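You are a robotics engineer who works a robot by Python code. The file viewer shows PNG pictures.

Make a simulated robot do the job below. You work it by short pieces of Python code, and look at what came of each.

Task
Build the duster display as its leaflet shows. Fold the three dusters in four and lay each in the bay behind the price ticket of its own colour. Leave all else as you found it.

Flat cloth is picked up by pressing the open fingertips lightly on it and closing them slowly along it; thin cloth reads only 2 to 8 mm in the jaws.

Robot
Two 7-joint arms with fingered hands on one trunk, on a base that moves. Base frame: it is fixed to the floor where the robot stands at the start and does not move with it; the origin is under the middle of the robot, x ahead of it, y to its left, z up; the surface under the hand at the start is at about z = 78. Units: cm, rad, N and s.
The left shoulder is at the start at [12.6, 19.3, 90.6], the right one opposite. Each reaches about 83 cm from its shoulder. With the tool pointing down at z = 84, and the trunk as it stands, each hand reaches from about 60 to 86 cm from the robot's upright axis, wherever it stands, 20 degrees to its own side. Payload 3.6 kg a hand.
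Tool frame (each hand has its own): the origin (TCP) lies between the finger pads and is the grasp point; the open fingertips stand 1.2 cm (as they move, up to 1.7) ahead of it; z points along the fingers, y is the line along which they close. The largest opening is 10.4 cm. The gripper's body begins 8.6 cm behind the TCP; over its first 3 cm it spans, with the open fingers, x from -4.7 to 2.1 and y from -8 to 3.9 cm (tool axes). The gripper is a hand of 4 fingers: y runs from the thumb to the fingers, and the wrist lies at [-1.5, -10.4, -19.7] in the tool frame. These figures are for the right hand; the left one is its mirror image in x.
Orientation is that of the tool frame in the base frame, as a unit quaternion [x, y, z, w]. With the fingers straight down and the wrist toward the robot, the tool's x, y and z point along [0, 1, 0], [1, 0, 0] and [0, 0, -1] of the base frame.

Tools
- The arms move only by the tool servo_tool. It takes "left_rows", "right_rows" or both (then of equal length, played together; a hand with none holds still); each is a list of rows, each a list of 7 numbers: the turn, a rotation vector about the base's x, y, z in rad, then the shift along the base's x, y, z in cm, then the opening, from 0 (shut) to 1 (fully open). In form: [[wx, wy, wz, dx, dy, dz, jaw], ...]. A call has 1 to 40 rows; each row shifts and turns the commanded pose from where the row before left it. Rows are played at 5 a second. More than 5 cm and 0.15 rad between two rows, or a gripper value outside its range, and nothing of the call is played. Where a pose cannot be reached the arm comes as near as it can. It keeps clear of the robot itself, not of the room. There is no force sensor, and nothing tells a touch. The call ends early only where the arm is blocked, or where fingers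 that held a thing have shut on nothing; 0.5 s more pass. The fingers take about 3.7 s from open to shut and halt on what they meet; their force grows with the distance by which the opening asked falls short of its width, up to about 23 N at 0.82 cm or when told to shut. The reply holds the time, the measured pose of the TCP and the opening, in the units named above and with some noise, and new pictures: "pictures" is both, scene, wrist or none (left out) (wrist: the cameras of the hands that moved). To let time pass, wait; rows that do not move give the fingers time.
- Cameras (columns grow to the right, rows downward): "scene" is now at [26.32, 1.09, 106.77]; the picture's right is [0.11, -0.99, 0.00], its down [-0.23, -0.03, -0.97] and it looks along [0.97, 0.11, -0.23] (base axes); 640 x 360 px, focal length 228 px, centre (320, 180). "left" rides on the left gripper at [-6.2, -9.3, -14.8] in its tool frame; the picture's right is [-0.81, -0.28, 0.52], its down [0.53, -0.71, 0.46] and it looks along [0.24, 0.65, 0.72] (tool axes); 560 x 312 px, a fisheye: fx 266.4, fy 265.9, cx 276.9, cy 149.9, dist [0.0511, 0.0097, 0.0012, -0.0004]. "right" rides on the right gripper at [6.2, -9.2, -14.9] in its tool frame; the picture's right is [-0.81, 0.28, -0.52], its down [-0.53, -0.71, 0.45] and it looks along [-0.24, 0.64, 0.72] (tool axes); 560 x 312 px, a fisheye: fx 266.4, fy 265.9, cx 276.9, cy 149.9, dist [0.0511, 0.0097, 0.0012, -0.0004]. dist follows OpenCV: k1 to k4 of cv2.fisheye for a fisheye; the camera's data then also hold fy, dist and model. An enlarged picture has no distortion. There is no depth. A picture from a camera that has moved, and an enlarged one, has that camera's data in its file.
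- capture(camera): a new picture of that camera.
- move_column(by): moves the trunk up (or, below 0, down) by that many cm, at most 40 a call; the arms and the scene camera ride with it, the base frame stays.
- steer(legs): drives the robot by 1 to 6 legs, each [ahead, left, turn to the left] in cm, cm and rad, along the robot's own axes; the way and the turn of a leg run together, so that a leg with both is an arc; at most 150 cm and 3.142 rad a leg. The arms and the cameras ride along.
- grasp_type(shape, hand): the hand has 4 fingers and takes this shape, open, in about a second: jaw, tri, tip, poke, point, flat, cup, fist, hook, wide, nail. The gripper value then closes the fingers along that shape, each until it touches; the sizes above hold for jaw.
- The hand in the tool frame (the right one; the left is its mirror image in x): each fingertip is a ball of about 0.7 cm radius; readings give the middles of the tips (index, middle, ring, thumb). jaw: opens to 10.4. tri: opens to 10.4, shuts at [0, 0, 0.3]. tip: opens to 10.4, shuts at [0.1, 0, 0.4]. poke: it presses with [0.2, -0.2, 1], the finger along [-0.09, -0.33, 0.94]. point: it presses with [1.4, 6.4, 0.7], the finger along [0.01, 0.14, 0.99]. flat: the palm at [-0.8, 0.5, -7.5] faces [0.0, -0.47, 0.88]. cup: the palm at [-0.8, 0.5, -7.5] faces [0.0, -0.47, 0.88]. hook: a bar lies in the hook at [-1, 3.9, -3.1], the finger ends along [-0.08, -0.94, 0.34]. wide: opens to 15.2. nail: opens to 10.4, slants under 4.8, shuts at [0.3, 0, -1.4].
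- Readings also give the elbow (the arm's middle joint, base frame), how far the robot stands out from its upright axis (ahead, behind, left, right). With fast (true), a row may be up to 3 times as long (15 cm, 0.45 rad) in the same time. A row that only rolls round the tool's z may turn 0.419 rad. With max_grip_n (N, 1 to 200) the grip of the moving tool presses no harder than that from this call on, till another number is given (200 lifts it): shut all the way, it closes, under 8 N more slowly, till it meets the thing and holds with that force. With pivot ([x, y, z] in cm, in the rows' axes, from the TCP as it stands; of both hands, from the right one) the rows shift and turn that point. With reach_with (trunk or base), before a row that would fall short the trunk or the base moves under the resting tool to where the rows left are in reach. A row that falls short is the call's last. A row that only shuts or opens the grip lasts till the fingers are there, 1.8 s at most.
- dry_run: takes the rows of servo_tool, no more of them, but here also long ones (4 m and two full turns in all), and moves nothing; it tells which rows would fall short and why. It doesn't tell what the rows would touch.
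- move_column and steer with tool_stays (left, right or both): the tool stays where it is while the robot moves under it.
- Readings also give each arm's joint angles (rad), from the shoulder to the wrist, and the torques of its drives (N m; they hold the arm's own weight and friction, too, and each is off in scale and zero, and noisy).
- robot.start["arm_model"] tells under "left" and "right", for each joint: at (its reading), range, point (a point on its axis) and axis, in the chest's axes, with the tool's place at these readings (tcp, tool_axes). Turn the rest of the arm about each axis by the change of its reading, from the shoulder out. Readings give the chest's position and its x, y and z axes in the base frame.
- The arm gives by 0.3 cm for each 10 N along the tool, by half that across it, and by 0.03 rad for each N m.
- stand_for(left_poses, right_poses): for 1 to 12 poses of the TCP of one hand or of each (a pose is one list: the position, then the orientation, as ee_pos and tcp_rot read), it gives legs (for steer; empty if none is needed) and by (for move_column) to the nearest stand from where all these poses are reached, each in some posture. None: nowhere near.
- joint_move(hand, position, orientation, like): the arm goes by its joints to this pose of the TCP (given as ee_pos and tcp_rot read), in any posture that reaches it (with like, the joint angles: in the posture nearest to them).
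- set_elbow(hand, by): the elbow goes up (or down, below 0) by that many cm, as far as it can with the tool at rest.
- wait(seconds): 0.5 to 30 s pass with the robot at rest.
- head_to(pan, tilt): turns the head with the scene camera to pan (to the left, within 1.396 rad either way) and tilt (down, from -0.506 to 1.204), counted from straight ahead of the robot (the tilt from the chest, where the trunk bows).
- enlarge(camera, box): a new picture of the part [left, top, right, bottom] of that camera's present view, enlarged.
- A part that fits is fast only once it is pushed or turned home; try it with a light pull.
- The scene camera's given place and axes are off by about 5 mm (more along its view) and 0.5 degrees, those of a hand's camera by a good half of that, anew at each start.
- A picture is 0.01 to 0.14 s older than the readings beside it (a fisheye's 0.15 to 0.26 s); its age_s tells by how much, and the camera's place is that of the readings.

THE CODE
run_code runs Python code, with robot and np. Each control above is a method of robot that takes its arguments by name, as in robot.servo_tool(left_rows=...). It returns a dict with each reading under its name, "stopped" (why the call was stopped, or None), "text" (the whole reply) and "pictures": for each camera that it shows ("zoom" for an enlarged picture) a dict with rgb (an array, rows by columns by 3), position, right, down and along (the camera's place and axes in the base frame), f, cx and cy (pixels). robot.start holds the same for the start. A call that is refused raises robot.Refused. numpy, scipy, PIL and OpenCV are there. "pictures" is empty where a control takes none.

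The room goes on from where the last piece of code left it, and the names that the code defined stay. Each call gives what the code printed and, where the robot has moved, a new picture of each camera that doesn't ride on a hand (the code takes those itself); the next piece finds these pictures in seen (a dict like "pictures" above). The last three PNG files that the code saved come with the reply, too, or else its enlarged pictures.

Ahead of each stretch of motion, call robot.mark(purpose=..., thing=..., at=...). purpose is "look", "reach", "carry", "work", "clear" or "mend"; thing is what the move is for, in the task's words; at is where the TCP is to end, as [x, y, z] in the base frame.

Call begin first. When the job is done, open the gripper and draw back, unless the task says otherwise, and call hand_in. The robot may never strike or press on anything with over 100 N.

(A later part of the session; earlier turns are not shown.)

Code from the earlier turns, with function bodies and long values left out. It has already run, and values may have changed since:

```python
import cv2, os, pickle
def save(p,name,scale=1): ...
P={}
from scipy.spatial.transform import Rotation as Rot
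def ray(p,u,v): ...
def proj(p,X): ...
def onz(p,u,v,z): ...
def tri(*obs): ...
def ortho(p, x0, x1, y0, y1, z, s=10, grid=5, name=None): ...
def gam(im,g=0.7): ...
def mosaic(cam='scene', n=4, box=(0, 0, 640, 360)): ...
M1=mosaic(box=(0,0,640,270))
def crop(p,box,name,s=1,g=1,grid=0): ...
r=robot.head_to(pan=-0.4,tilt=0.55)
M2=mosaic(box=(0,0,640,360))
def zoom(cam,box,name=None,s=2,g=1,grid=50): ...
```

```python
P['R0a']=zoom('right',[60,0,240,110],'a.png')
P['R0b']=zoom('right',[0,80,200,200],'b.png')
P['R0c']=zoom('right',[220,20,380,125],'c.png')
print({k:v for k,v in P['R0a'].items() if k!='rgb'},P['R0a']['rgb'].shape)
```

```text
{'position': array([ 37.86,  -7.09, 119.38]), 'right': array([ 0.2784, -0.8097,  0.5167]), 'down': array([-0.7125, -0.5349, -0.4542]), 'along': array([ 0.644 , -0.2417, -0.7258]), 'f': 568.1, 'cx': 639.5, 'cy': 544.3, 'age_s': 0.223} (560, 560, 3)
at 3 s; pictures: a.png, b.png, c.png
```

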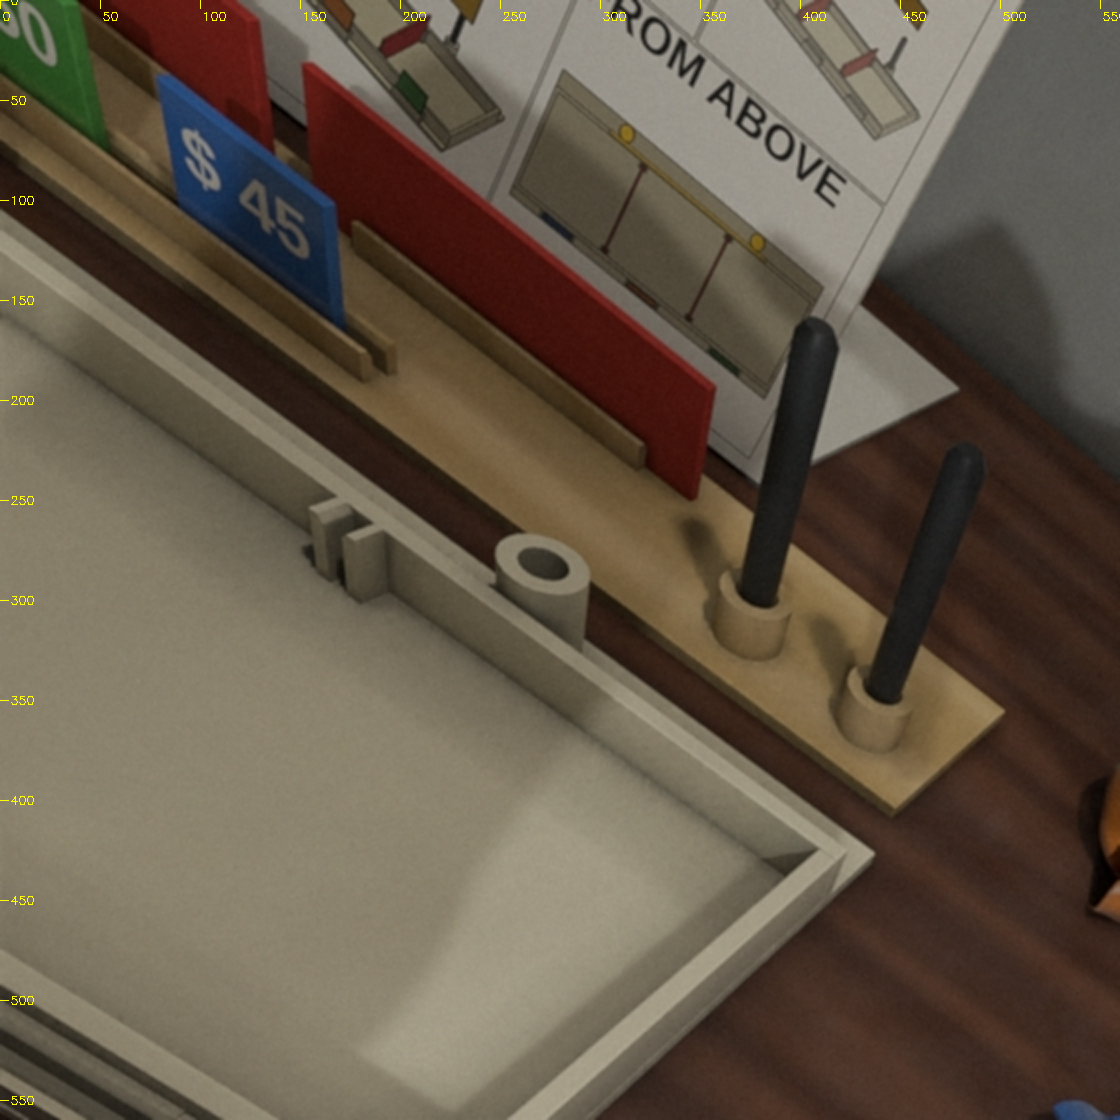

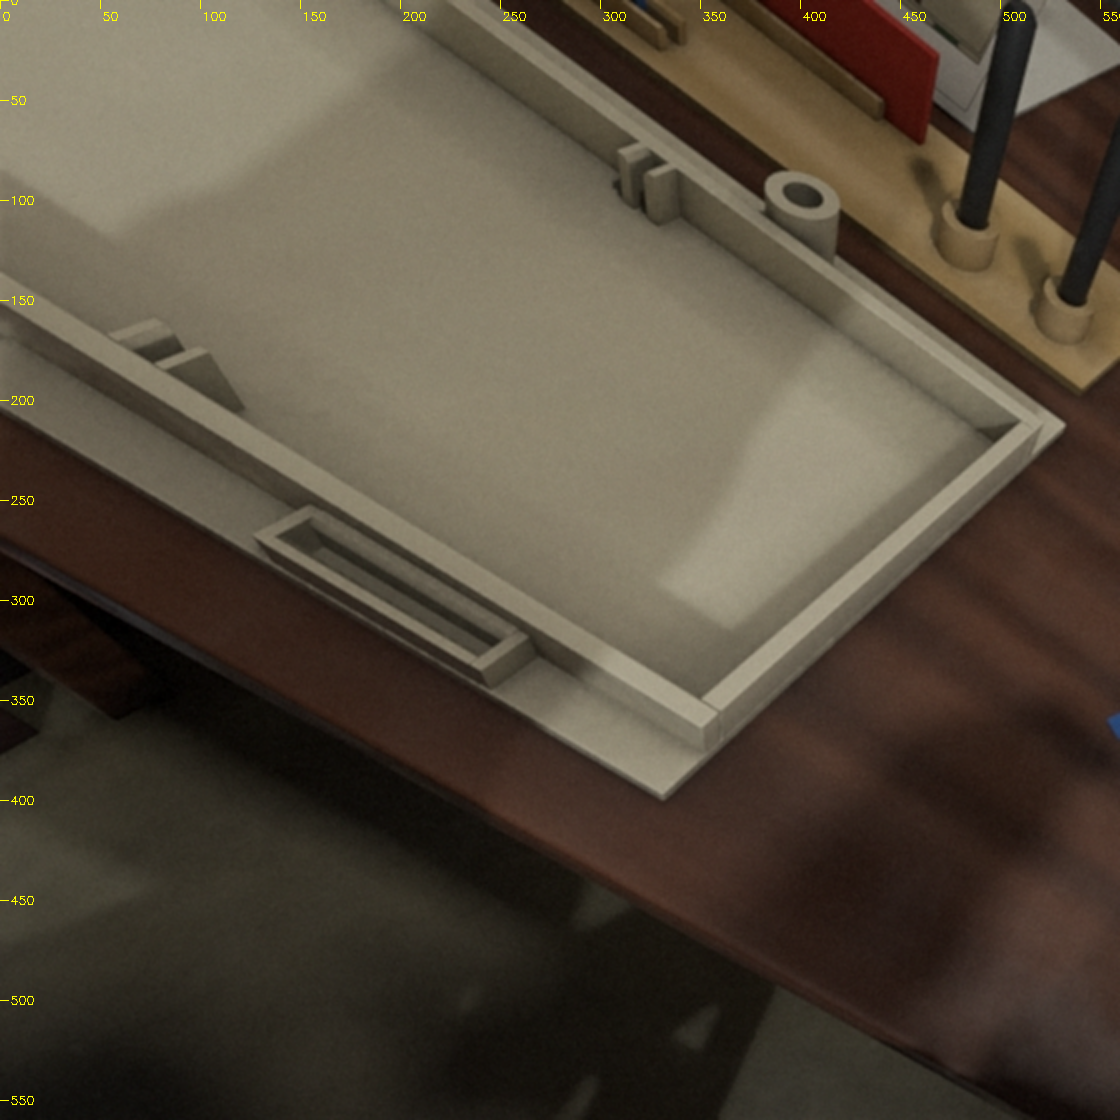

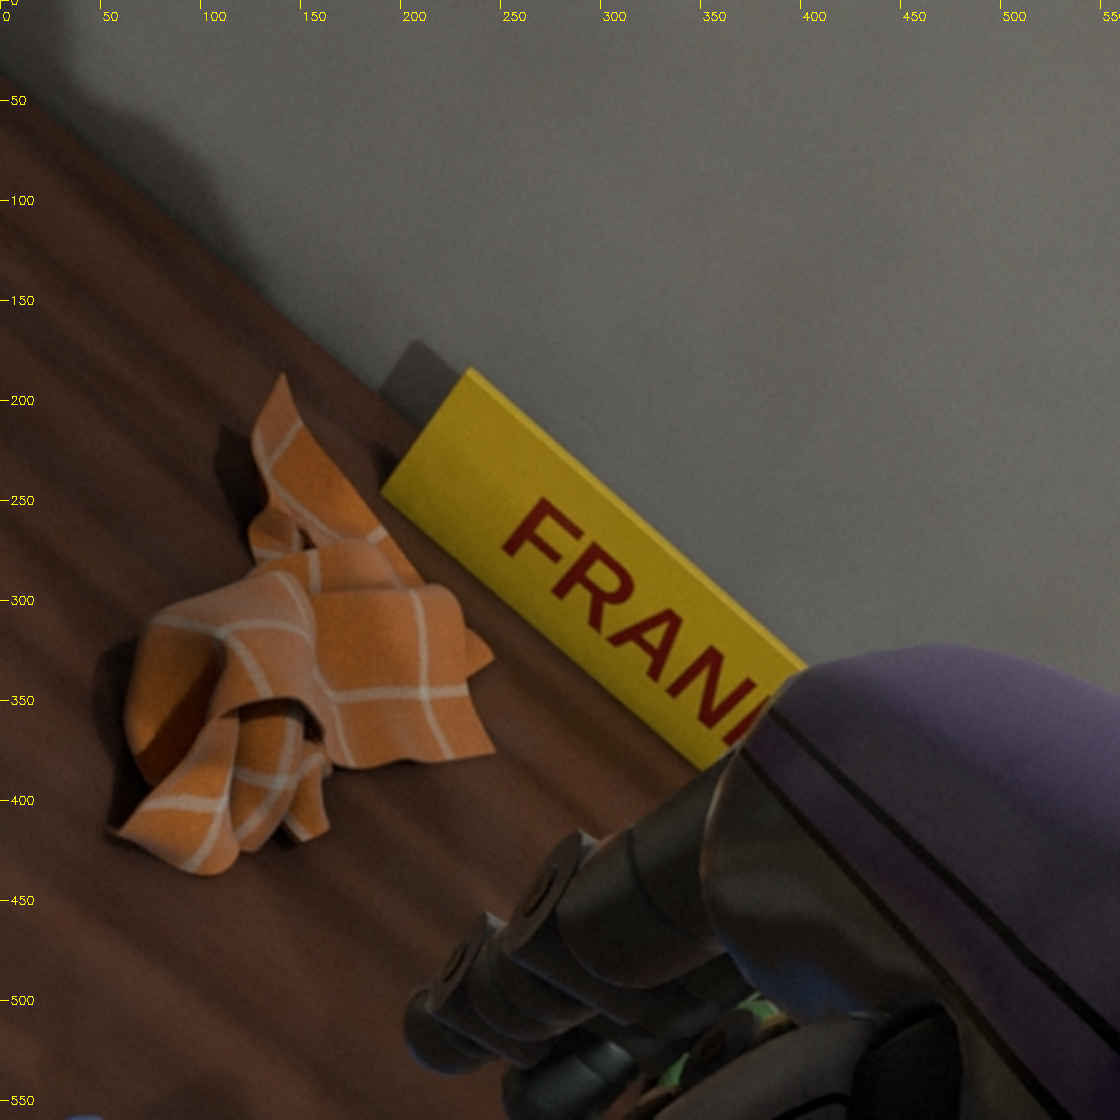

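```python
crop(M1,(1080,250,1680,650),'a.png',s=2,g=.8,grid=50)
crop(M1,(1000,650,1600,1000),'b.png',s=2,g=.8,grid=50)
crop(M1,(420,320,1100,760),'c.png',s=2,g=.8,grid=50)
```

```text
at 3 s; pictures: a.png, b.png, c.png
```

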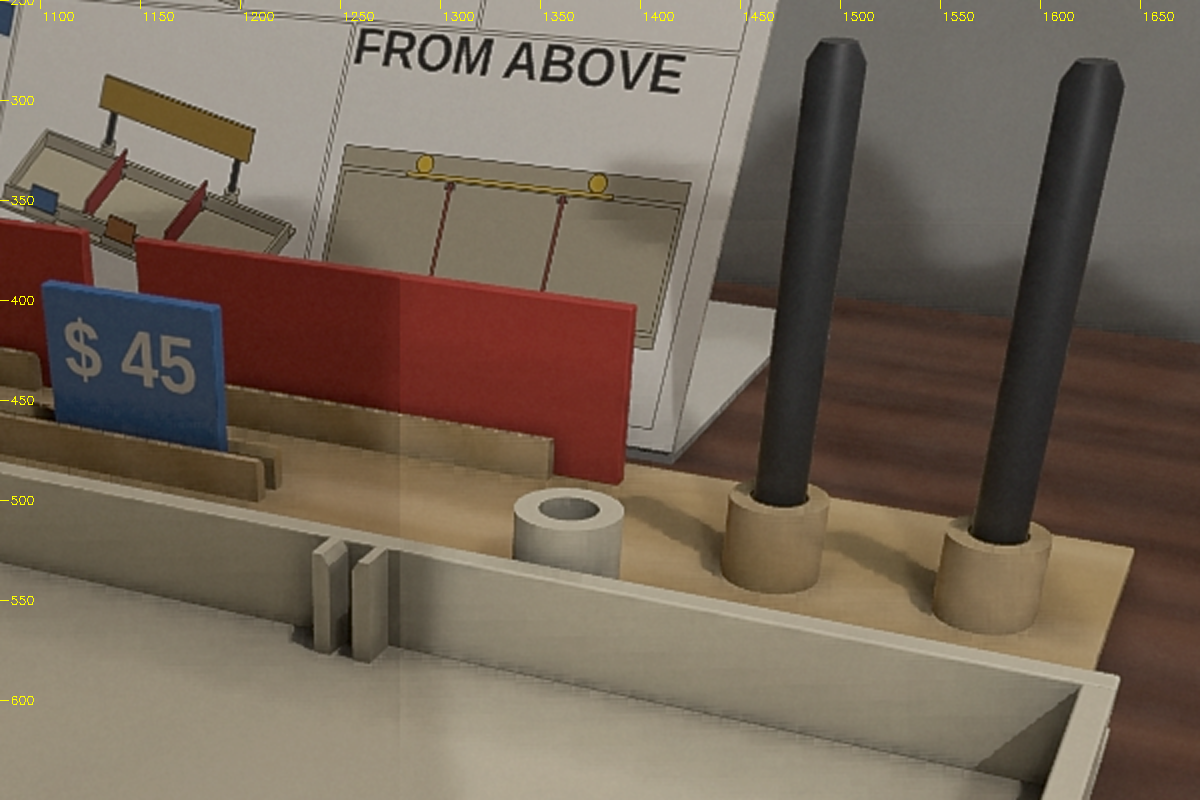

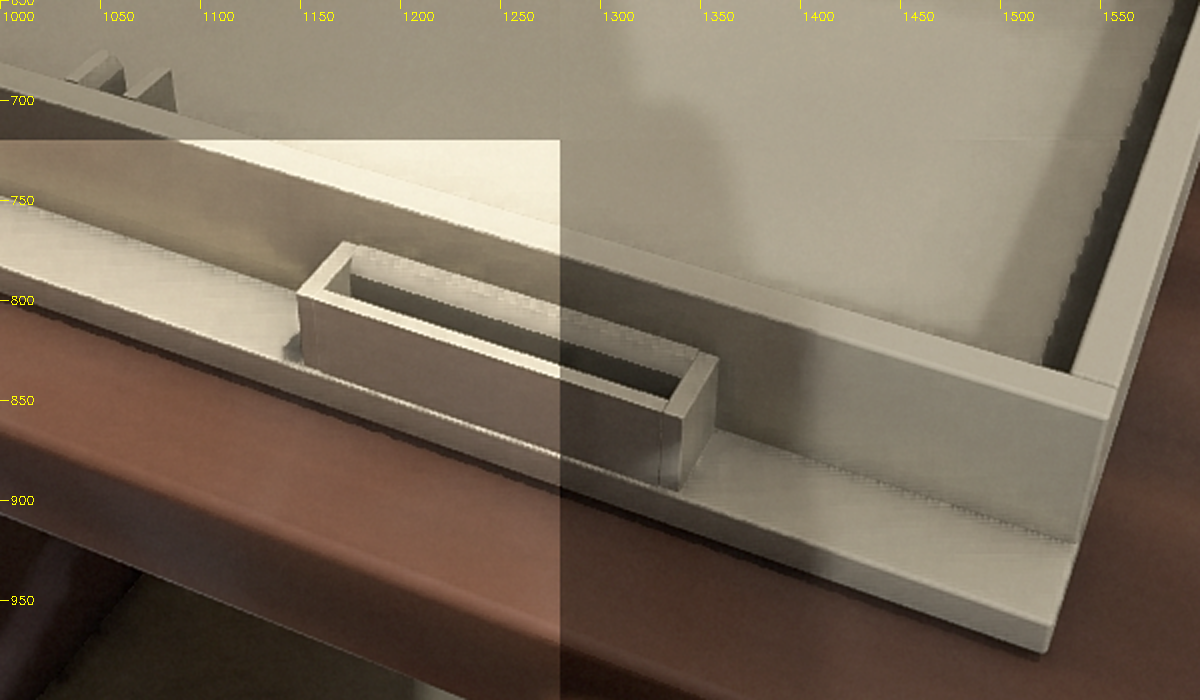

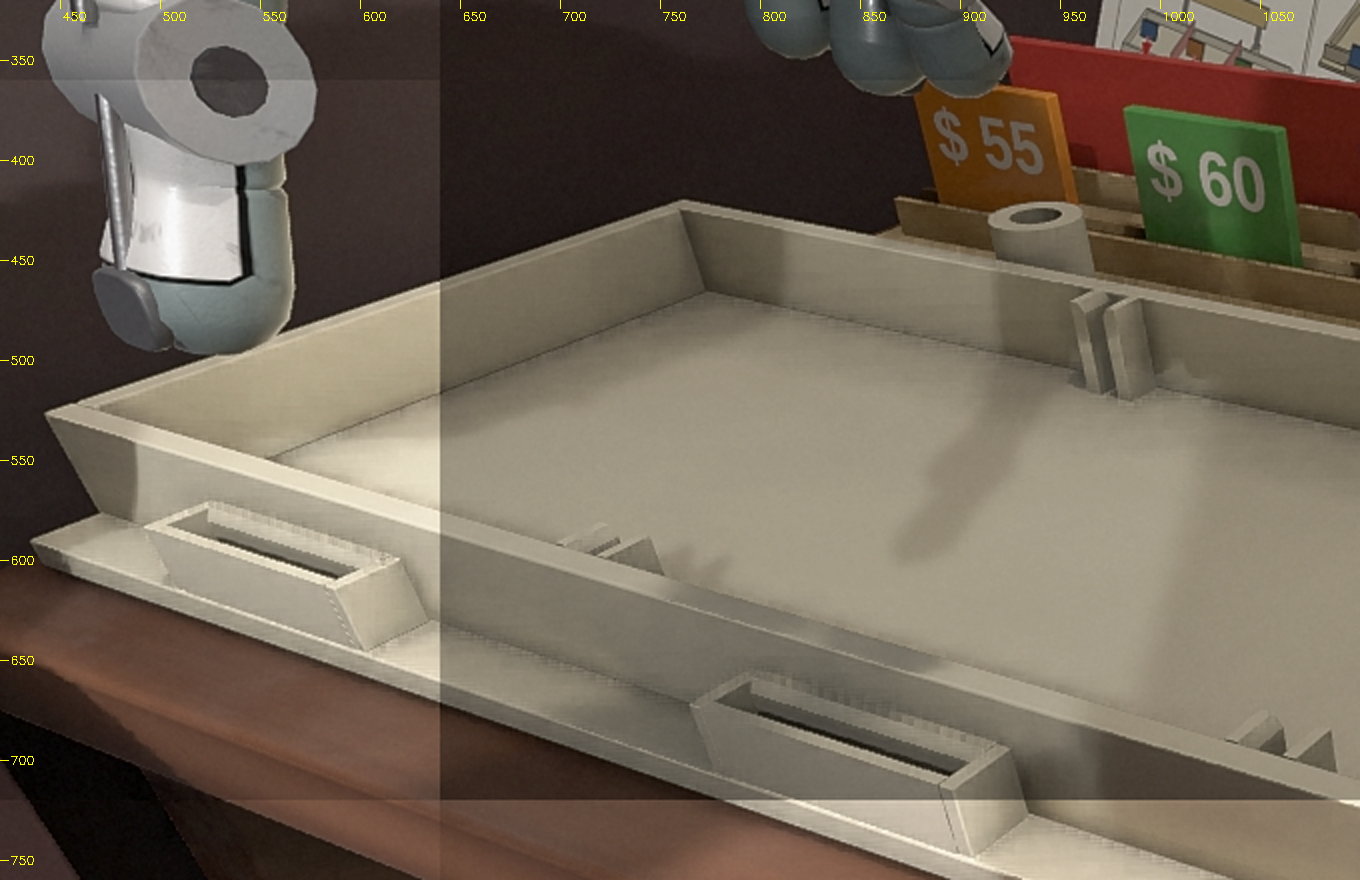

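```python
crop(M2,(0,370,900,870),'a.png',s=1.5,g=.8,grid=50)
crop(M2,(100,950,900,1350),'b.png',s=1.5,g=.8,grid=50)
crop(M2,(900,370,1550,700),'c.png',s=2,g=.8,grid=50)
```

```text
at 3 s; pictures: a.png, b.png, c.png
```

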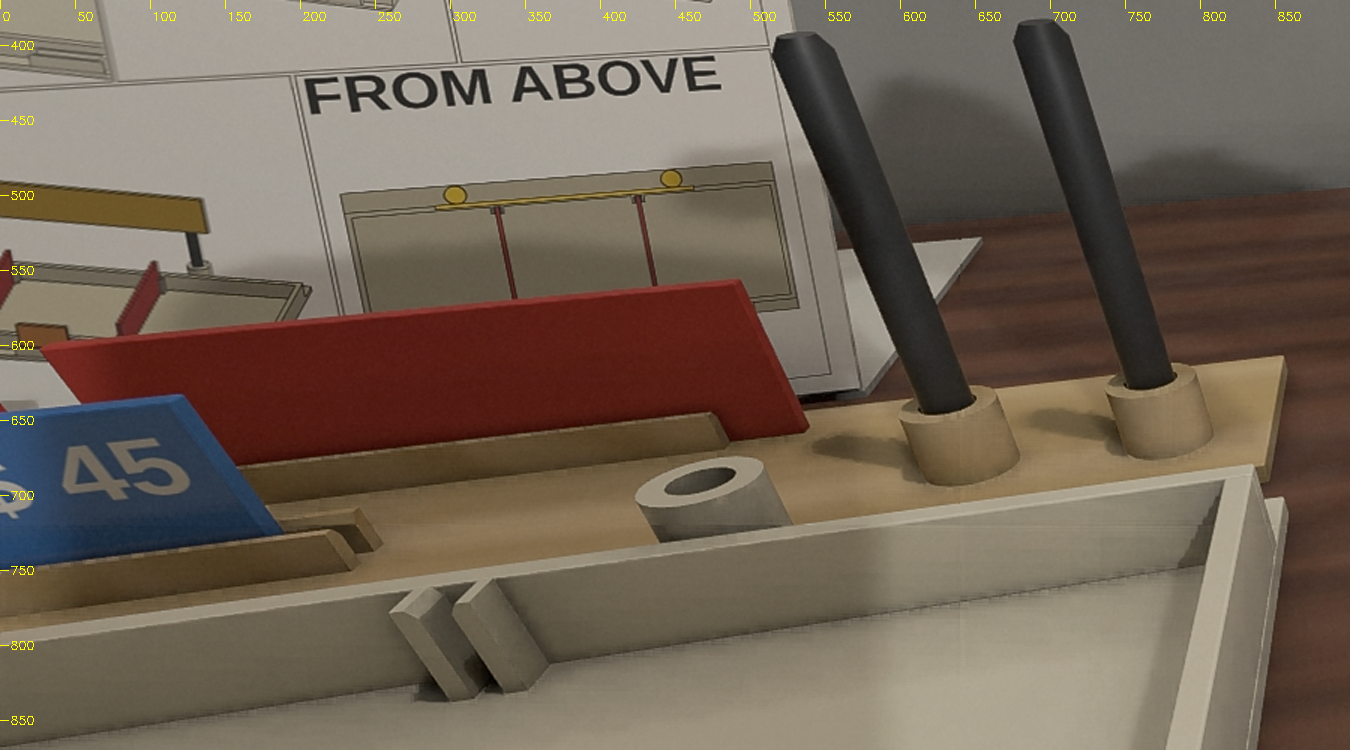

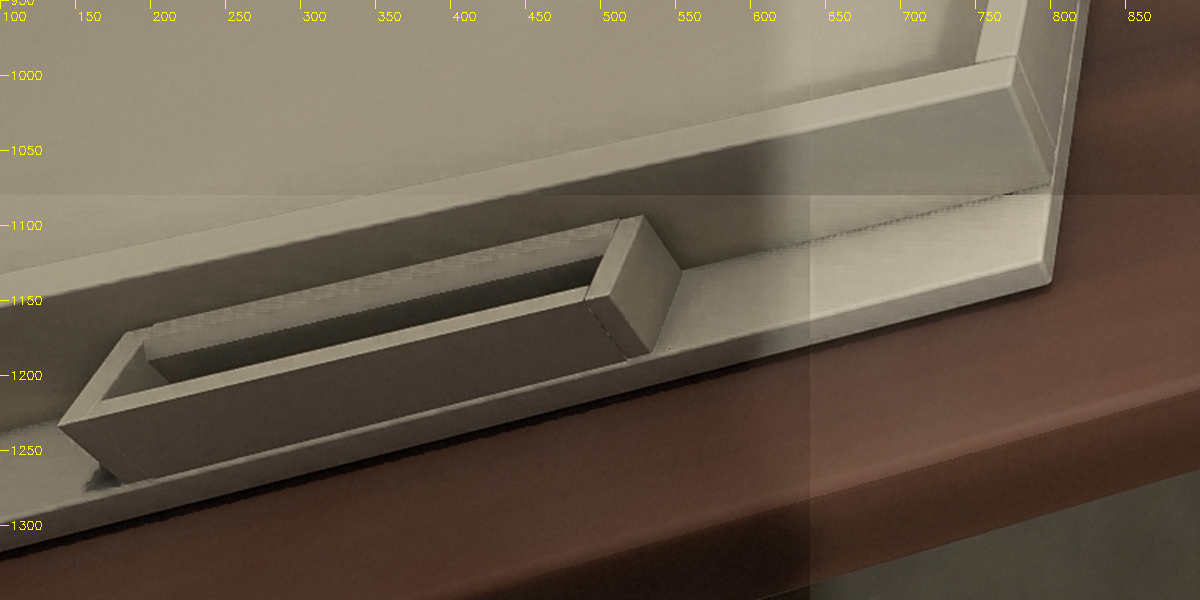

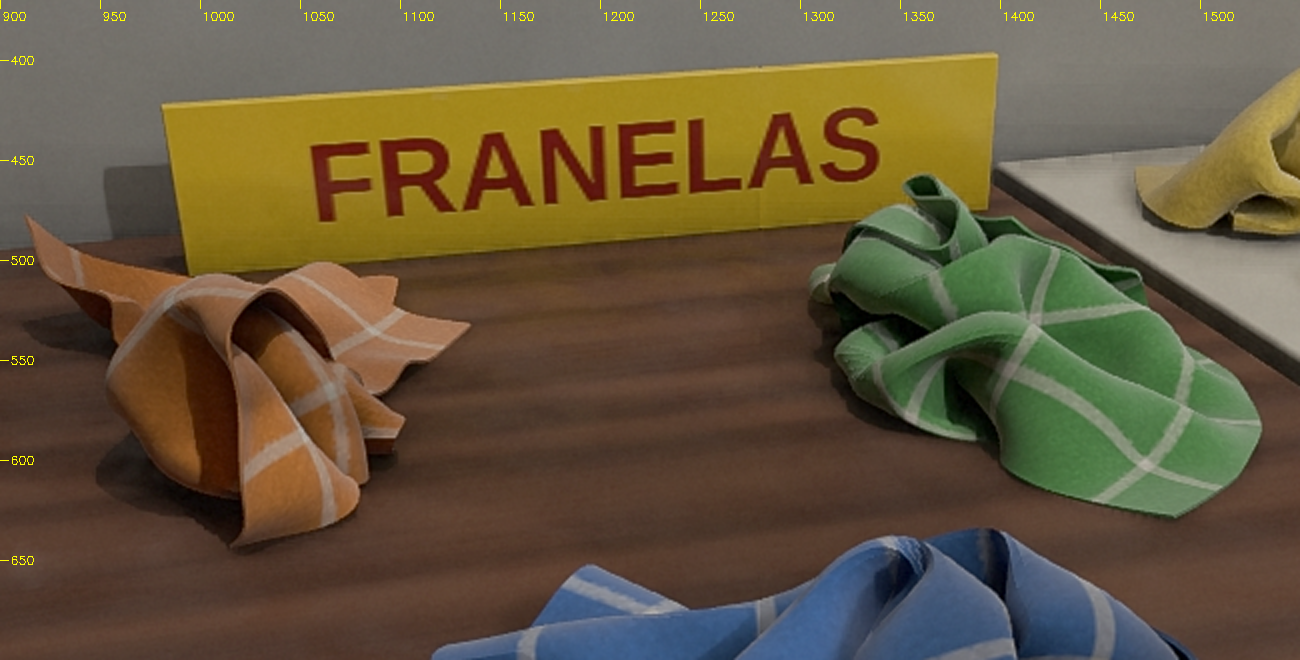

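```python
from scipy.optimize import least_squares
V={'M1':(M1,'scene'),'M2':(M2,'scene')}
for k in('L0a','L0b','L0c'): V[k]=(P[k],'left')
for k in('R0a','R0b','R0c'): V[k]=(P[k],'right')
OBS={
'M1':dict(B=(1639.5,588.5),D=(1647,524.5),F=(1364.5,504.5),G=(1398,403.5),G2=(1391.5,492),G3=(1148,370.5),H=(1189.5,404),H2=(1101,392),P1=(1499,270.5),P2=(1628,280.5),A=(1554,859),C=(1525,963),T3FR=(1341,858.5),T3FL=(1148.5,796),T3BR=(1359,828.5),T3BL=(1171,770.5),CL=(435.5,590.5),T1FL=(492,583.5),T1FR=(588.5,614),T1BR=(619.5,599),T2FR=(895.5,715),T2BR=(924,694.5)),
'M2':dict(B=(836,679.3),D=(856,607.3),F=(466,690.7),G=(492.7,558),G2=(538.7,656.7),G3=(27.3,602.7),H=(120.7,636),P1=(531.3,394),P2=(690.7,385.3),Cb=(856.7,701.3),A=(774,1006.7),C=(795.3,1124),T3FR=(505.3,1147.3),T3FL=(138,1233.3),T3BR=(528,1093.3),T3BL=(184,1172),HTL=(981,423)),
'L0a':dict(B=(389.5,203.5),D=(265,162.5),E=(330.5,217),F=(142.5,328),G=(49.5,246.5),G2=(84,304.5),P1=(93,82.5),HBL=(269.5,24)),
'L0b':dict(B=(182.5,15),A=(443.5,204),C=(462.5,269.5),T3FR=(311.5,319),T3FL=(153,390.5),T3BR=(288,293),T3BL=(136.5,364.5)),
'L0c':dict(T1FL=(83.5,378.5),T1FR=(183.5,336),T1BR=(183.5,301.5),T2FR=(505,188),T2BR=(496.5,154),CL=(34,414)),
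'R0a':dict(B=(424,426.5),Cb=(437.5,426.5),D=(502.5,355.5),E=(447.5,404),F=(271.5,281.5),G=(356,195.5),G2=(347,250),G3=(152,33.5),H=(165.5,104.5),H2=(78.5,39.5),P1=(408.5,164.5),P2=(483,226.5)),
'R0b':dict(A=(352,362.5),C=(331.5,398),T3FR=(239.5,335.5),T3FL=(127.5,269),T3BR=(263.5,317),T3BL=(153,252.5)),
'R0c':dict(HTL=(233.5,185.5),HBL=(190,246)),
}
CAL={c:np.zeros(6) for c in('scene','left','right')}
def corr(p,cam,c=None):
    c=CAL[cam] if c is None else c
    Rm=np.stack([p['right'],p['down'],p['along']],1)
    U,_,Vt=np.linalg.svd(Rm); Rm=U@Vt
    R2=Rm@Rot.from_rotvec(c[3:]).as_matrix()
    q=dict(p); q['position']=np.array(p['position'])+Rm@c[:3]; q['right'],q['down'],q['along']=R2.T
    return q
LEVEL=[['T3FR','T3FL','T3BR','T3BL','T1FL','T1FR','T1BR','T2FR','T2BR'],['A','B'],['C','Cb','CL'],['D','E','G2'],['G','G3'],['H','H2'],['P1','P2']]
PLUMB=[['G','G2']]
def bundle(verbose=True):
    names=sorted({n for o in OBS.values() for n in o})
    names=[n for n in names if sum(n in o for o in OBS.values())>=2]
    X0=[tri(*[(V[v][0],*o[n]) for v,o in OBS.items() if n in o])[0] for n in names]
    cams=['scene','left','right']
    sig={'scene':[.4,.4,.8]+[.007]*3,'left':[.25,.25,.4]+[.004]*3,'right':[.25,.25,.4]+[.004]*3}
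    def res(x,det=False):
        c={k:x[6*i:6*i+6] for i,k in enumerate(cams)}
        X=dict(zip(names,x[18:].reshape(-1,3))); out=[]; D=[]
        for v,o in OBS.items():
            q=corr(V[v][0],V[v][1],c[V[v][1]])
            ns=[n for n in o if n in X]
            if not ns: continue
            e=proj(q,np.array([X[n] for n in ns]))-np.array([o[n] for n in ns])
            out.append(e.ravel()/0.8); D+=[(v,n,ee.round(1)) for n,ee in zip(ns,e) if np.linalg.norm(ee)>1.5]
        for k in cams: out.append(c[k]/sig[k])
        for L in LEVEL:
            z=np.array([X[n][2] for n in L if n in X]); out.append((z-z.mean())/.03)
        for a,b in PLUMB: out.append((X[a]-X[b])[:2]/.1)
        if det: return D
        return np.concatenate(out)
    s=least_squares(res,np.concatenate([np.zeros(18),np.ravel(X0)]),loss='soft_l1')
    for i,k in enumerate(cams): CAL[k]=s.x[6*i:6*i+6]
    cov=np.linalg.inv(s.jac.T@s.jac); sd=np.sqrt(np.diag(cov))
    PT=dict(zip(names,s.x[18:].reshape(-1,3)))
    if verbose:
        print('cost',s.cost,len(s.fun)); print(res(s.x,True))
        for i,k in enumerate(cams): print(k,CAL[k].round(4),sd[6*i:6*i+6].round(3))
        for i,n in enumerate(names): print(n,PT[n].round(2),sd[18+3*i:21+3*i].round(2))
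    return PT
np.set_printoptions(suppress=True,linewidth=160)
PT=bundle()
```

```text
cost 29.063863209290716 203
[('L0a', 'G', array([ 0.1, -1.7])), ('L0c', 'T1FR', array([ 0.2, -2.7])), ('R0b', 'T3FL', array([-1.4, -1.3])), ('R0b', 'T3BL', array([1.8, 0.2]))]
scene [-0.2508  0.1194  1.166  -0.0026 -0.002  -0.0059] [0.055 0.224 0.23  0.001 0.003 0.002]
left [-0.2248  0.1123 -0.1556  0.0009 -0.0054  0.0015] [0.241 0.13  0.3   0.002 0.003 0.002]
right [-0.0237  0.1803 -0.2046  0.0004 -0.0009  0.006 ] [0.178 0.188 0.251 0.003 0.003 0.003]
A [48.52  2.7  82.08] [0.35 0.11 0.47]
B [68.84  0.99 82.08] [0.58 0.17 0.47]
C [46.72  2.85 79.08] [0.33 0.1  0.5 ]
CL [51.74 62.05 79.08] [0.43 0.72 0.5 ]
Cb [72.04  0.71 79.08] [0.62 0.18 0.5 ]
D [84.92  0.53 78.9 ] [0.78 0.21 0.5 ]
E [75.02  1.38 78.91] [0.66 0.19 0.5 ]
F [71.66 15.61 83.14] [0.61 0.25 0.46]
G [84.4  17.13 84.82] [0.77 0.29 0.45]
G2 [84.44 17.17 78.91] [0.77 0.29 0.5 ]
G3 [85.75 35.72 84.83] [0.81 0.48 0.45]
H [79.37 29.5  84.88] [0.73 0.4  0.45]
H2 [79.72 36.09 84.88] [0.74 0.47 0.45]
HBL [103.57 -10.36  78.18] [1.06 0.31 0.54]
HTL [103.37 -10.4   85.13] [1.12 0.3  0.48]
P1 [78.59 10.92 93.87] [0.68 0.23 0.36]
P2 [78.07  4.55 93.87] [0.69 0.2  0.36]
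T1BR [52.17 47.87 80.97] [0.42 0.55 0.48]
T1FL [51.17 55.51 80.96] [0.41 0.64 0.48]
T1FR [50.54 48.   80.96] [0.4  0.55 0.48]
T2BR [50.53 28.5  80.96] [0.38 0.33 0.48]
T2FR [48.92 28.7  80.95] [0.36 0.33 0.48]
T3BL [49.55 16.61 80.96] [0.36 0.21 0.48]
T3BR [48.94  9.15 80.97] [0.36 0.14 0.48]
T3FL [47.92 16.74 80.97] [0.35 0.21 0.48]
T3FR [47.28  9.29 80.95] [0.34 0.14 0.48]
at 3 s; pictures: none, as the robot has not moved
```

```python
robot.mark(purpose='look',thing='left wall and parts rack',at=[44.69,26.17,95.41])
r=robot.head_to(pan=0.85,tilt=0.45)
P['s3']=r['pictures']['scene']
M3=mosaic(box=(0,0,640,360))
crop(M3,(0,0,2560,1440),'a.png',s=.5,g=.6,grid=200)
c1=corr(M1,'scene')
print(onz(c1,385,622,78.2), onz(c1,780,1335,0), onz(c1,860,1270,0))
```

```text
{'position': array([ 22.99,   7.14, 104.64]), 'right': array([ 0.7504, -0.661 ,  0.    ]), 'down': array([-0.2879, -0.3269, -0.9001]), 'along': array([ 0.595 ,  0.6755, -0.4356]), 'f': 910.9, 'cx': 1280.0, 'cy': 720.0, 'age_s': 0.034} (360, 640, 3)
[49.31911443 62.9736963  78.2       ] [44.56743804 62.99003355  0.        ] [52.17809935 59.7585482   0.        ]
at 5 s; pictures: scene, a.png
```

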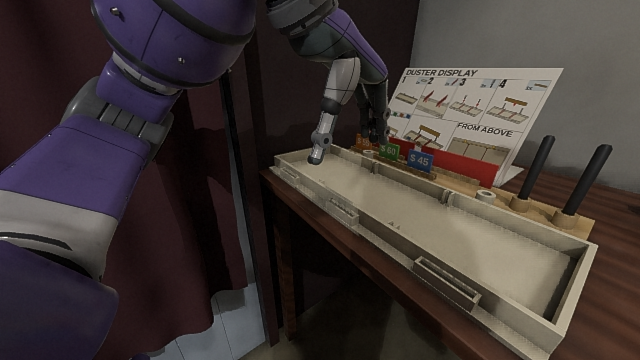

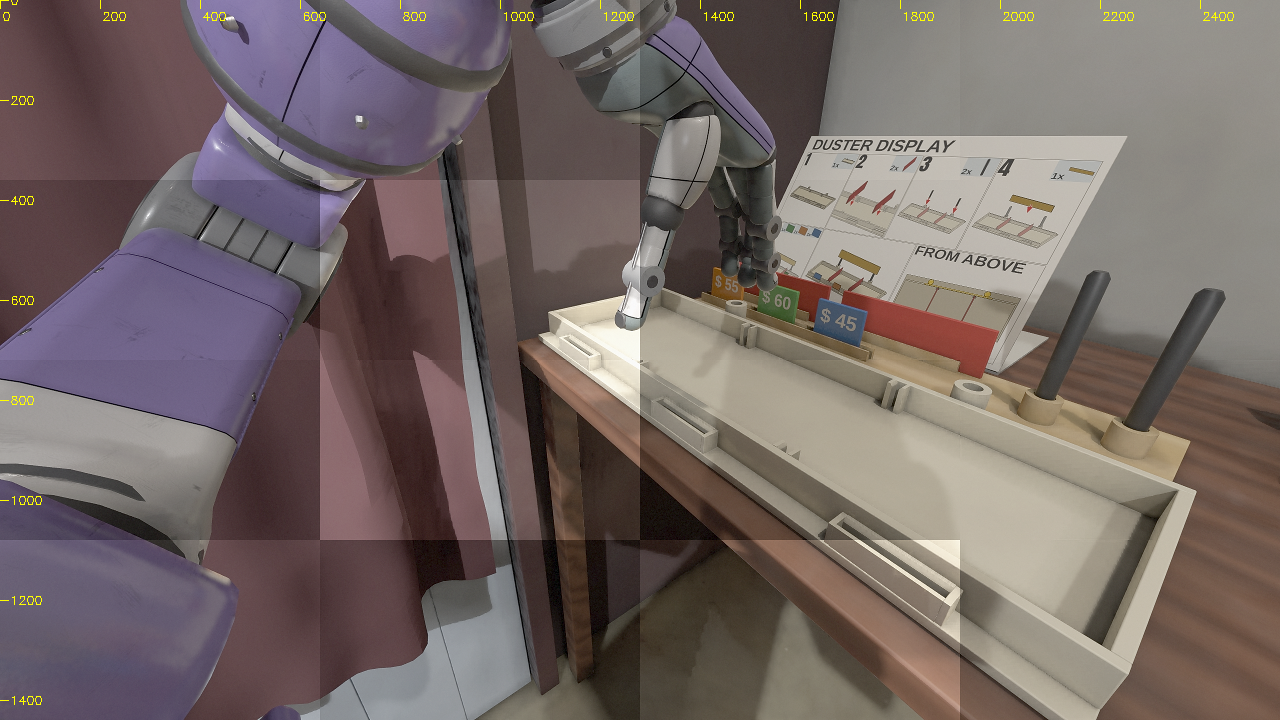

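```python
V['M3']=(M3,'scene')
AM=robot.start['arm_model']
def fk(side,q,full=False):
    m=AM[side]; R=np.eye(3); t=np.zeros(3); pts=[]; axs=[]
    for i in range(7):
        a=np.array(m['axis'][i]); a=a/np.linalg.norm(a); p=np.array(m['point'][i])
        pts.append(R@p+t); axs.append(R@a)
        Ri=Rot.from_rotvec(a*(q[i]-m['at'][i])).as_matrix()
        t=R@(p-Ri@p)+t; R=R@Ri
    T=np.array(m['tool_axes']).T; U,_,Vt=np.linalg.svd(T); T=U@Vt
    pos=R@np.array(m['tcp'])+t
    return (pos,R@T,np.array(pts),np.array(axs)) if full else (pos,R@T)
def state(r):
    global S
    S={k:v for k,v in r.items() if k not in('pictures','text')}
    return S
state(r)
def chest(s=None):
    s=s or S
    return np.array(s['chest position']),np.array(s['chest axes']).T
def tool(yaw=0,pitch=0,roll=0):
    # yaw about base z; pitch>0: fingers point forward; roll>0: fingers point to the left
    R0=np.array([[0,1,0],[1,0,0],[0,0,-1]],float).T
    return Rot.from_euler('z',yaw).as_matrix()@Rot.from_euler('y',-pitch).as_matrix()@Rot.from_euler('x',roll).as_matrix()@R0
def quat(R): return Rot.from_matrix(R).as_quat().tolist()
def ik(side,pos,R,q0,ch=None,iters=80):
    cp,cR=ch or chest()
    p=cR.T@(np.array(pos)-cp); Rt=cR.T@R
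    rg=np.array(AM[side]['range']); q=np.array(q0,float)
    for it in range(iters):
        x,Rr,pts,axs=fk(side,q,True)
        e=np.r_[p-x,20*Rot.from_matrix(Rt@Rr.T).as_rotvec()]
        if np.linalg.norm(e)<.01: break
        J=np.r_[np.cross(axs,x-pts).T,20*axs.T]
        W=np.ones(7)
        for _ in range(2):
            Jw=J*W
            dq=W*(Jw.T@np.linalg.solve(Jw@Jw.T+1.0*np.eye(6),e))
            W[((q<=rg[:,0]+.031)&(dq<0))|((q>=rg[:,1]-.031)&(dq>0))]=0
        dq*=min(1,.3/np.abs(dq).max())
        q=np.clip(q+dq,rg[:,0]+.03,rg[:,1]-.03)
    x,Rr,pts,axs=fk(side,q,True)
    return q,np.linalg.norm(e),(cR@pts.T).T+cp
for s in('left','right'):
    x,Rr,pts,axs=fk(s,S[s+'_joint angles'],True); cp,cR=chest()
    print(s,cR@x+cp,((cR@pts.T).T+cp).round(1))
YT=-0.0846
def pose(p,R): return list(map(float,p))+quat(R)
print(robot.stand_for(left_poses=[pose([85,26.4,84],tool(YT)),pose([86.7,47,84],tool(YT)),pose([60,21.7,84],tool(YT-np.pi/2)),pose([62,41,84],tool(YT-np.pi/2))])['text'])
print(robot.stand_for(left_poses=[pose([85,26.4,84],tool(YT)),pose([86.7,47,84],tool(YT)),pose([60,21.7,84],tool(YT+np.pi/2)),pose([62,41,84],tool(YT+np.pi/2))])['text'])
print(robot.stand_for(right_poses=[pose([85,26.4,84],tool(YT)),pose([86.7,47,84],tool(YT)),pose([60,21.7,84],tool(YT+np.pi/2)),pose([62,41,84],tool(YT+np.pi/2))])['text'])
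print(robot.stand_for(left_poses=[pose([51.5,51.6,84],tool(YT)),pose([48.4,13,84],tool(YT)),pose([81,52,84],tool(YT))])['text'])
```

```text
left [44.7097925  26.16804788 95.43763533] [[ 12.6  12.5  90.6]
 [ 12.6  19.3  90.6]
 [ 15.5  28.1  91.9]
 [ 23.8  47.8  97.2]
 [ 28.3  42.6 104. ]
 [ 34.2  27.7 115.2]
 [ 37.6  27.7 110.8]]
right [ 47.13263124 -13.26817372 104.5938871 ] [[ 12.6 -12.5  90.6]
 [ 12.6 -19.3  90.6]
 [ 18.6 -25.2  94.7]
 [ 33.3 -37.1 106.1]
 [ 35.7 -30.9 113.1]
 [ 36.7 -14.8 124.3]
 [ 40.  -14.8 119.9]]
legs: [[22.5, 7.5, 0.0]]
by: 0.0
legs: [[22.5, 15.0, 0.0]]
by: 0.0
legs: [[22.5, 37.5, 0.0], [0.0, 0.0, 0.262]]
by: 0.0
legs: [[22.5, 22.5, 0.0]]
by: 30.0
at 5 s; pictures: scene
```

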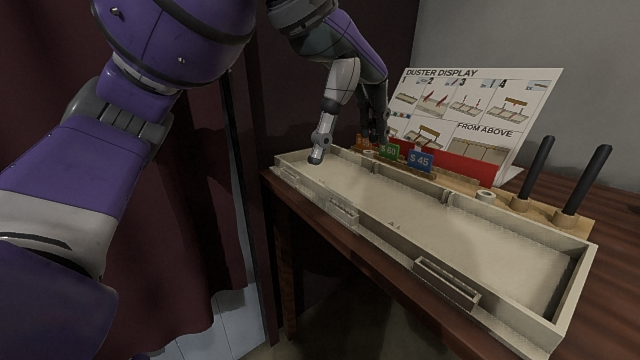

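```python
def brief(r):
    state(r)
    print('stopped:',r['stopped'])
    for k in('t','left_ee_pos','left_gripper_width','left_joint angles','left_elbow','right_ee_pos','right_gripper_width','right_joint angles','right_elbow','robot x, y, heading','stands out','chest position','trunk travel left (down, up)'):
        print(' ',k,r.get(k))
robot.mark(purpose='reach',thing='right divider',at=[85,26.4,84])
r=robot.move_column(by=22,tool_stays='both')
brief(r); print(r['chest axes']); print(r['text'][:300])
```

```text
stopped: None
  t 8.4
  left_ee_pos [44.71, 26.19, 95.33]
  left_gripper_width 10.36
  left_joint angles [2.124, 1.414, -1.482, 2.375, 1.1, -1.278, 1.03]
  left_elbow [15.5, 49.6, 112.89]
  right_ee_pos [47.15, -13.29, 104.55]
  right_gripper_width 10.36
  right_joint angles [2.323, 0.899, -1.372, 2.238, -1.871, 1.618, -1.838]
  right_elbow [28.9, -41.9, 117.7]
  robot x, y, heading [-0.09, -0.18, -0.002]
  stands out [55.0, 27.0, 56.0, 48.0]
  chest position [6.05, 0.0, 113.63]
  trunk travel left (down, up) [-36.1, 17.5]
[[0.8563, 0.0, -0.5165], [0.0, 1.0, 0.0], [0.5165, 0.0, 0.8563]]
t: 8.4
left_ee_pos: [44.71, 26.19, 95.33]
left_tcp_rot: [0.706, 0.708, 0.0, 0.0]
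left_gripper_width: 10.36
left_shape: jaw
left_fingertips: [[-0.57, 5.75, 0.3], [1.14, 5.91, 0.36], [2.83, 5.97, 0.02], [0.04, -5.88, 0.15]]
left_joint angles: [2.124, 1.414, -1.482, 2.375, 1.1, -1.278, 1.03]
left_joint
at 8 s; pictures: scene
```

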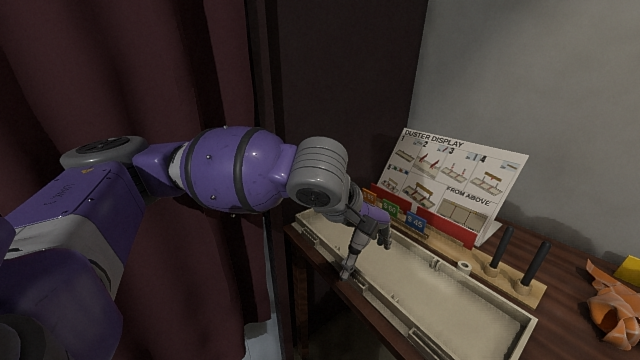

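```python
robot.mark(purpose='look',thing='tray and parts rack',at=[44.69,26.17,95.41])
r=robot.head_to(pan=0.3,tilt=0.65); state(r)
M4=mosaic(box=(160,0,640,360)); V['M4']=(M4,'scene')
c4=corr(M4,'scene')
for n in PT: print(n,proj(c4,PT[n]).round(1),end='; ')
crop(M4,(700,250,1900,1150),'a.png',s=1,g=.75,grid=100)
```

```text
A [1450.3 1054.2]; B [1521.9  807.5]; C [1435.3 1115.3]; CL [632.4 816.8]; Cb [1523.4  810.1]; D [1540.  712.]; E [1517.9  784.4]; F [1327.3  731.3]; G [1350.1  623.1]; G2 [1346.4  680.5]; G3 [1152.8  582.5]; H [1190.5  628.9]; H2 [1119.9  614.3]; HBL [1669.2  628.9]; HTL [1689.4  565.8]; P1 [1421.2  568.4]; P2 [1510.8  585.2]; T1BR [790.4 836.2]; T1FL [688.4 822.3]; T1FR [771.4 852.4]; T2BR [1032.9  922.3]; T2FR [1016.4  941.6]; T3BL [1208.7  984.1]; T3BR [1331.8 1027.3]; T3FL [1196.  1006.7]; T3FR [1321.2 1052.7];
at 10 s; pictures: scene, a.png
```

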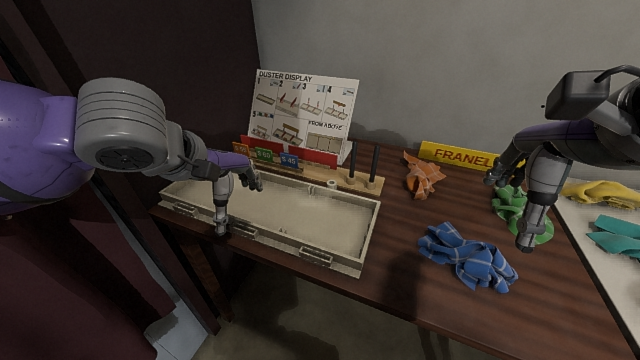

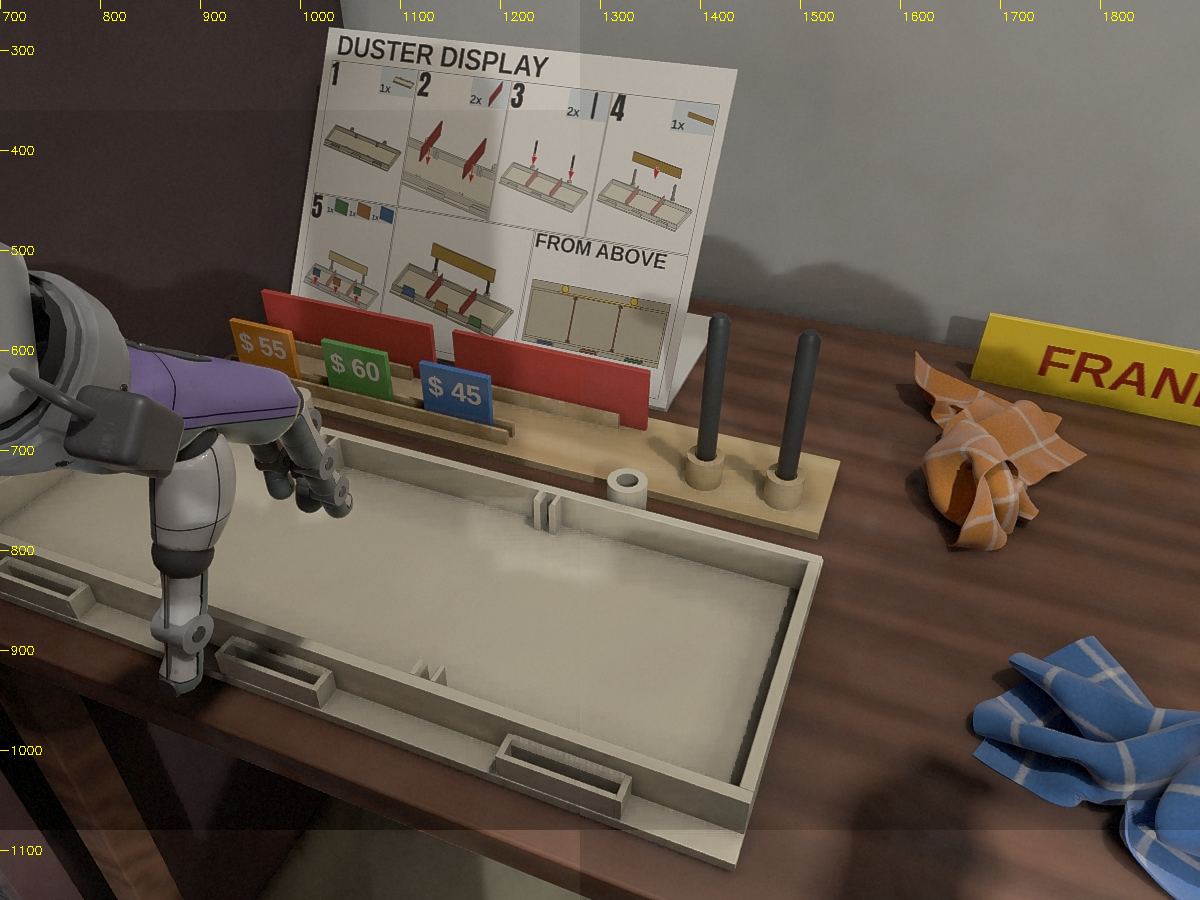

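```python
def sheet(p,pts,name,h=15,s=8,cols=5,g=.75):
    tiles=[]
    for n,(u,v) in pts.items():
        u0,v0=int(round(u))-h,int(round(v))-h
        im=cv2.getRectSubPix(p['rgb'],(2*h,2*h),(u0+h-.5,v0+h-.5))
        im=cv2.resize(gam(im,g),None,fx=s,fy=s,interpolation=cv2.INTER_CUBIC)
        c=h*s
        for d in(-1,1):
            cv2.line(im,(c+d*10,c),(c+d*30,c),(0,255,255),1); cv2.line(im,(c,c+d*10),(c,c+d*30),(0,255,255),1)
        cv2.putText(im,'%s %d,%d'%(n,u0+h,v0+h),(3,14),0,.45,(255,255,0),1)
        im[-1]=0; im[:,-1]=0
        tiles.append(im)
    while len(tiles)%cols: tiles.append(np.zeros_like(tiles[0]))
    save(np.vstack([np.hstack(tiles[i:i+cols]) for i in range(0,len(tiles),cols)]),name)
sheet(M4,{n:proj(c4,PT[n]) for n in ['A','B','C','CL','D','E','F','G','G2','G3','H','H2','HBL','HTL','P1','P2','T1FL','T1FR','T2FR','T3FR']},'a.png')
crop(M4,(900,500,1400,820),'b.png',s=2.5,g=.75,grid=50)
crop(M3,(1380,480,1880,760),'c.png',s=2.5,g=.75,grid=50)
```

```text
at 10 s; pictures: a.png, b.png, c.png
```

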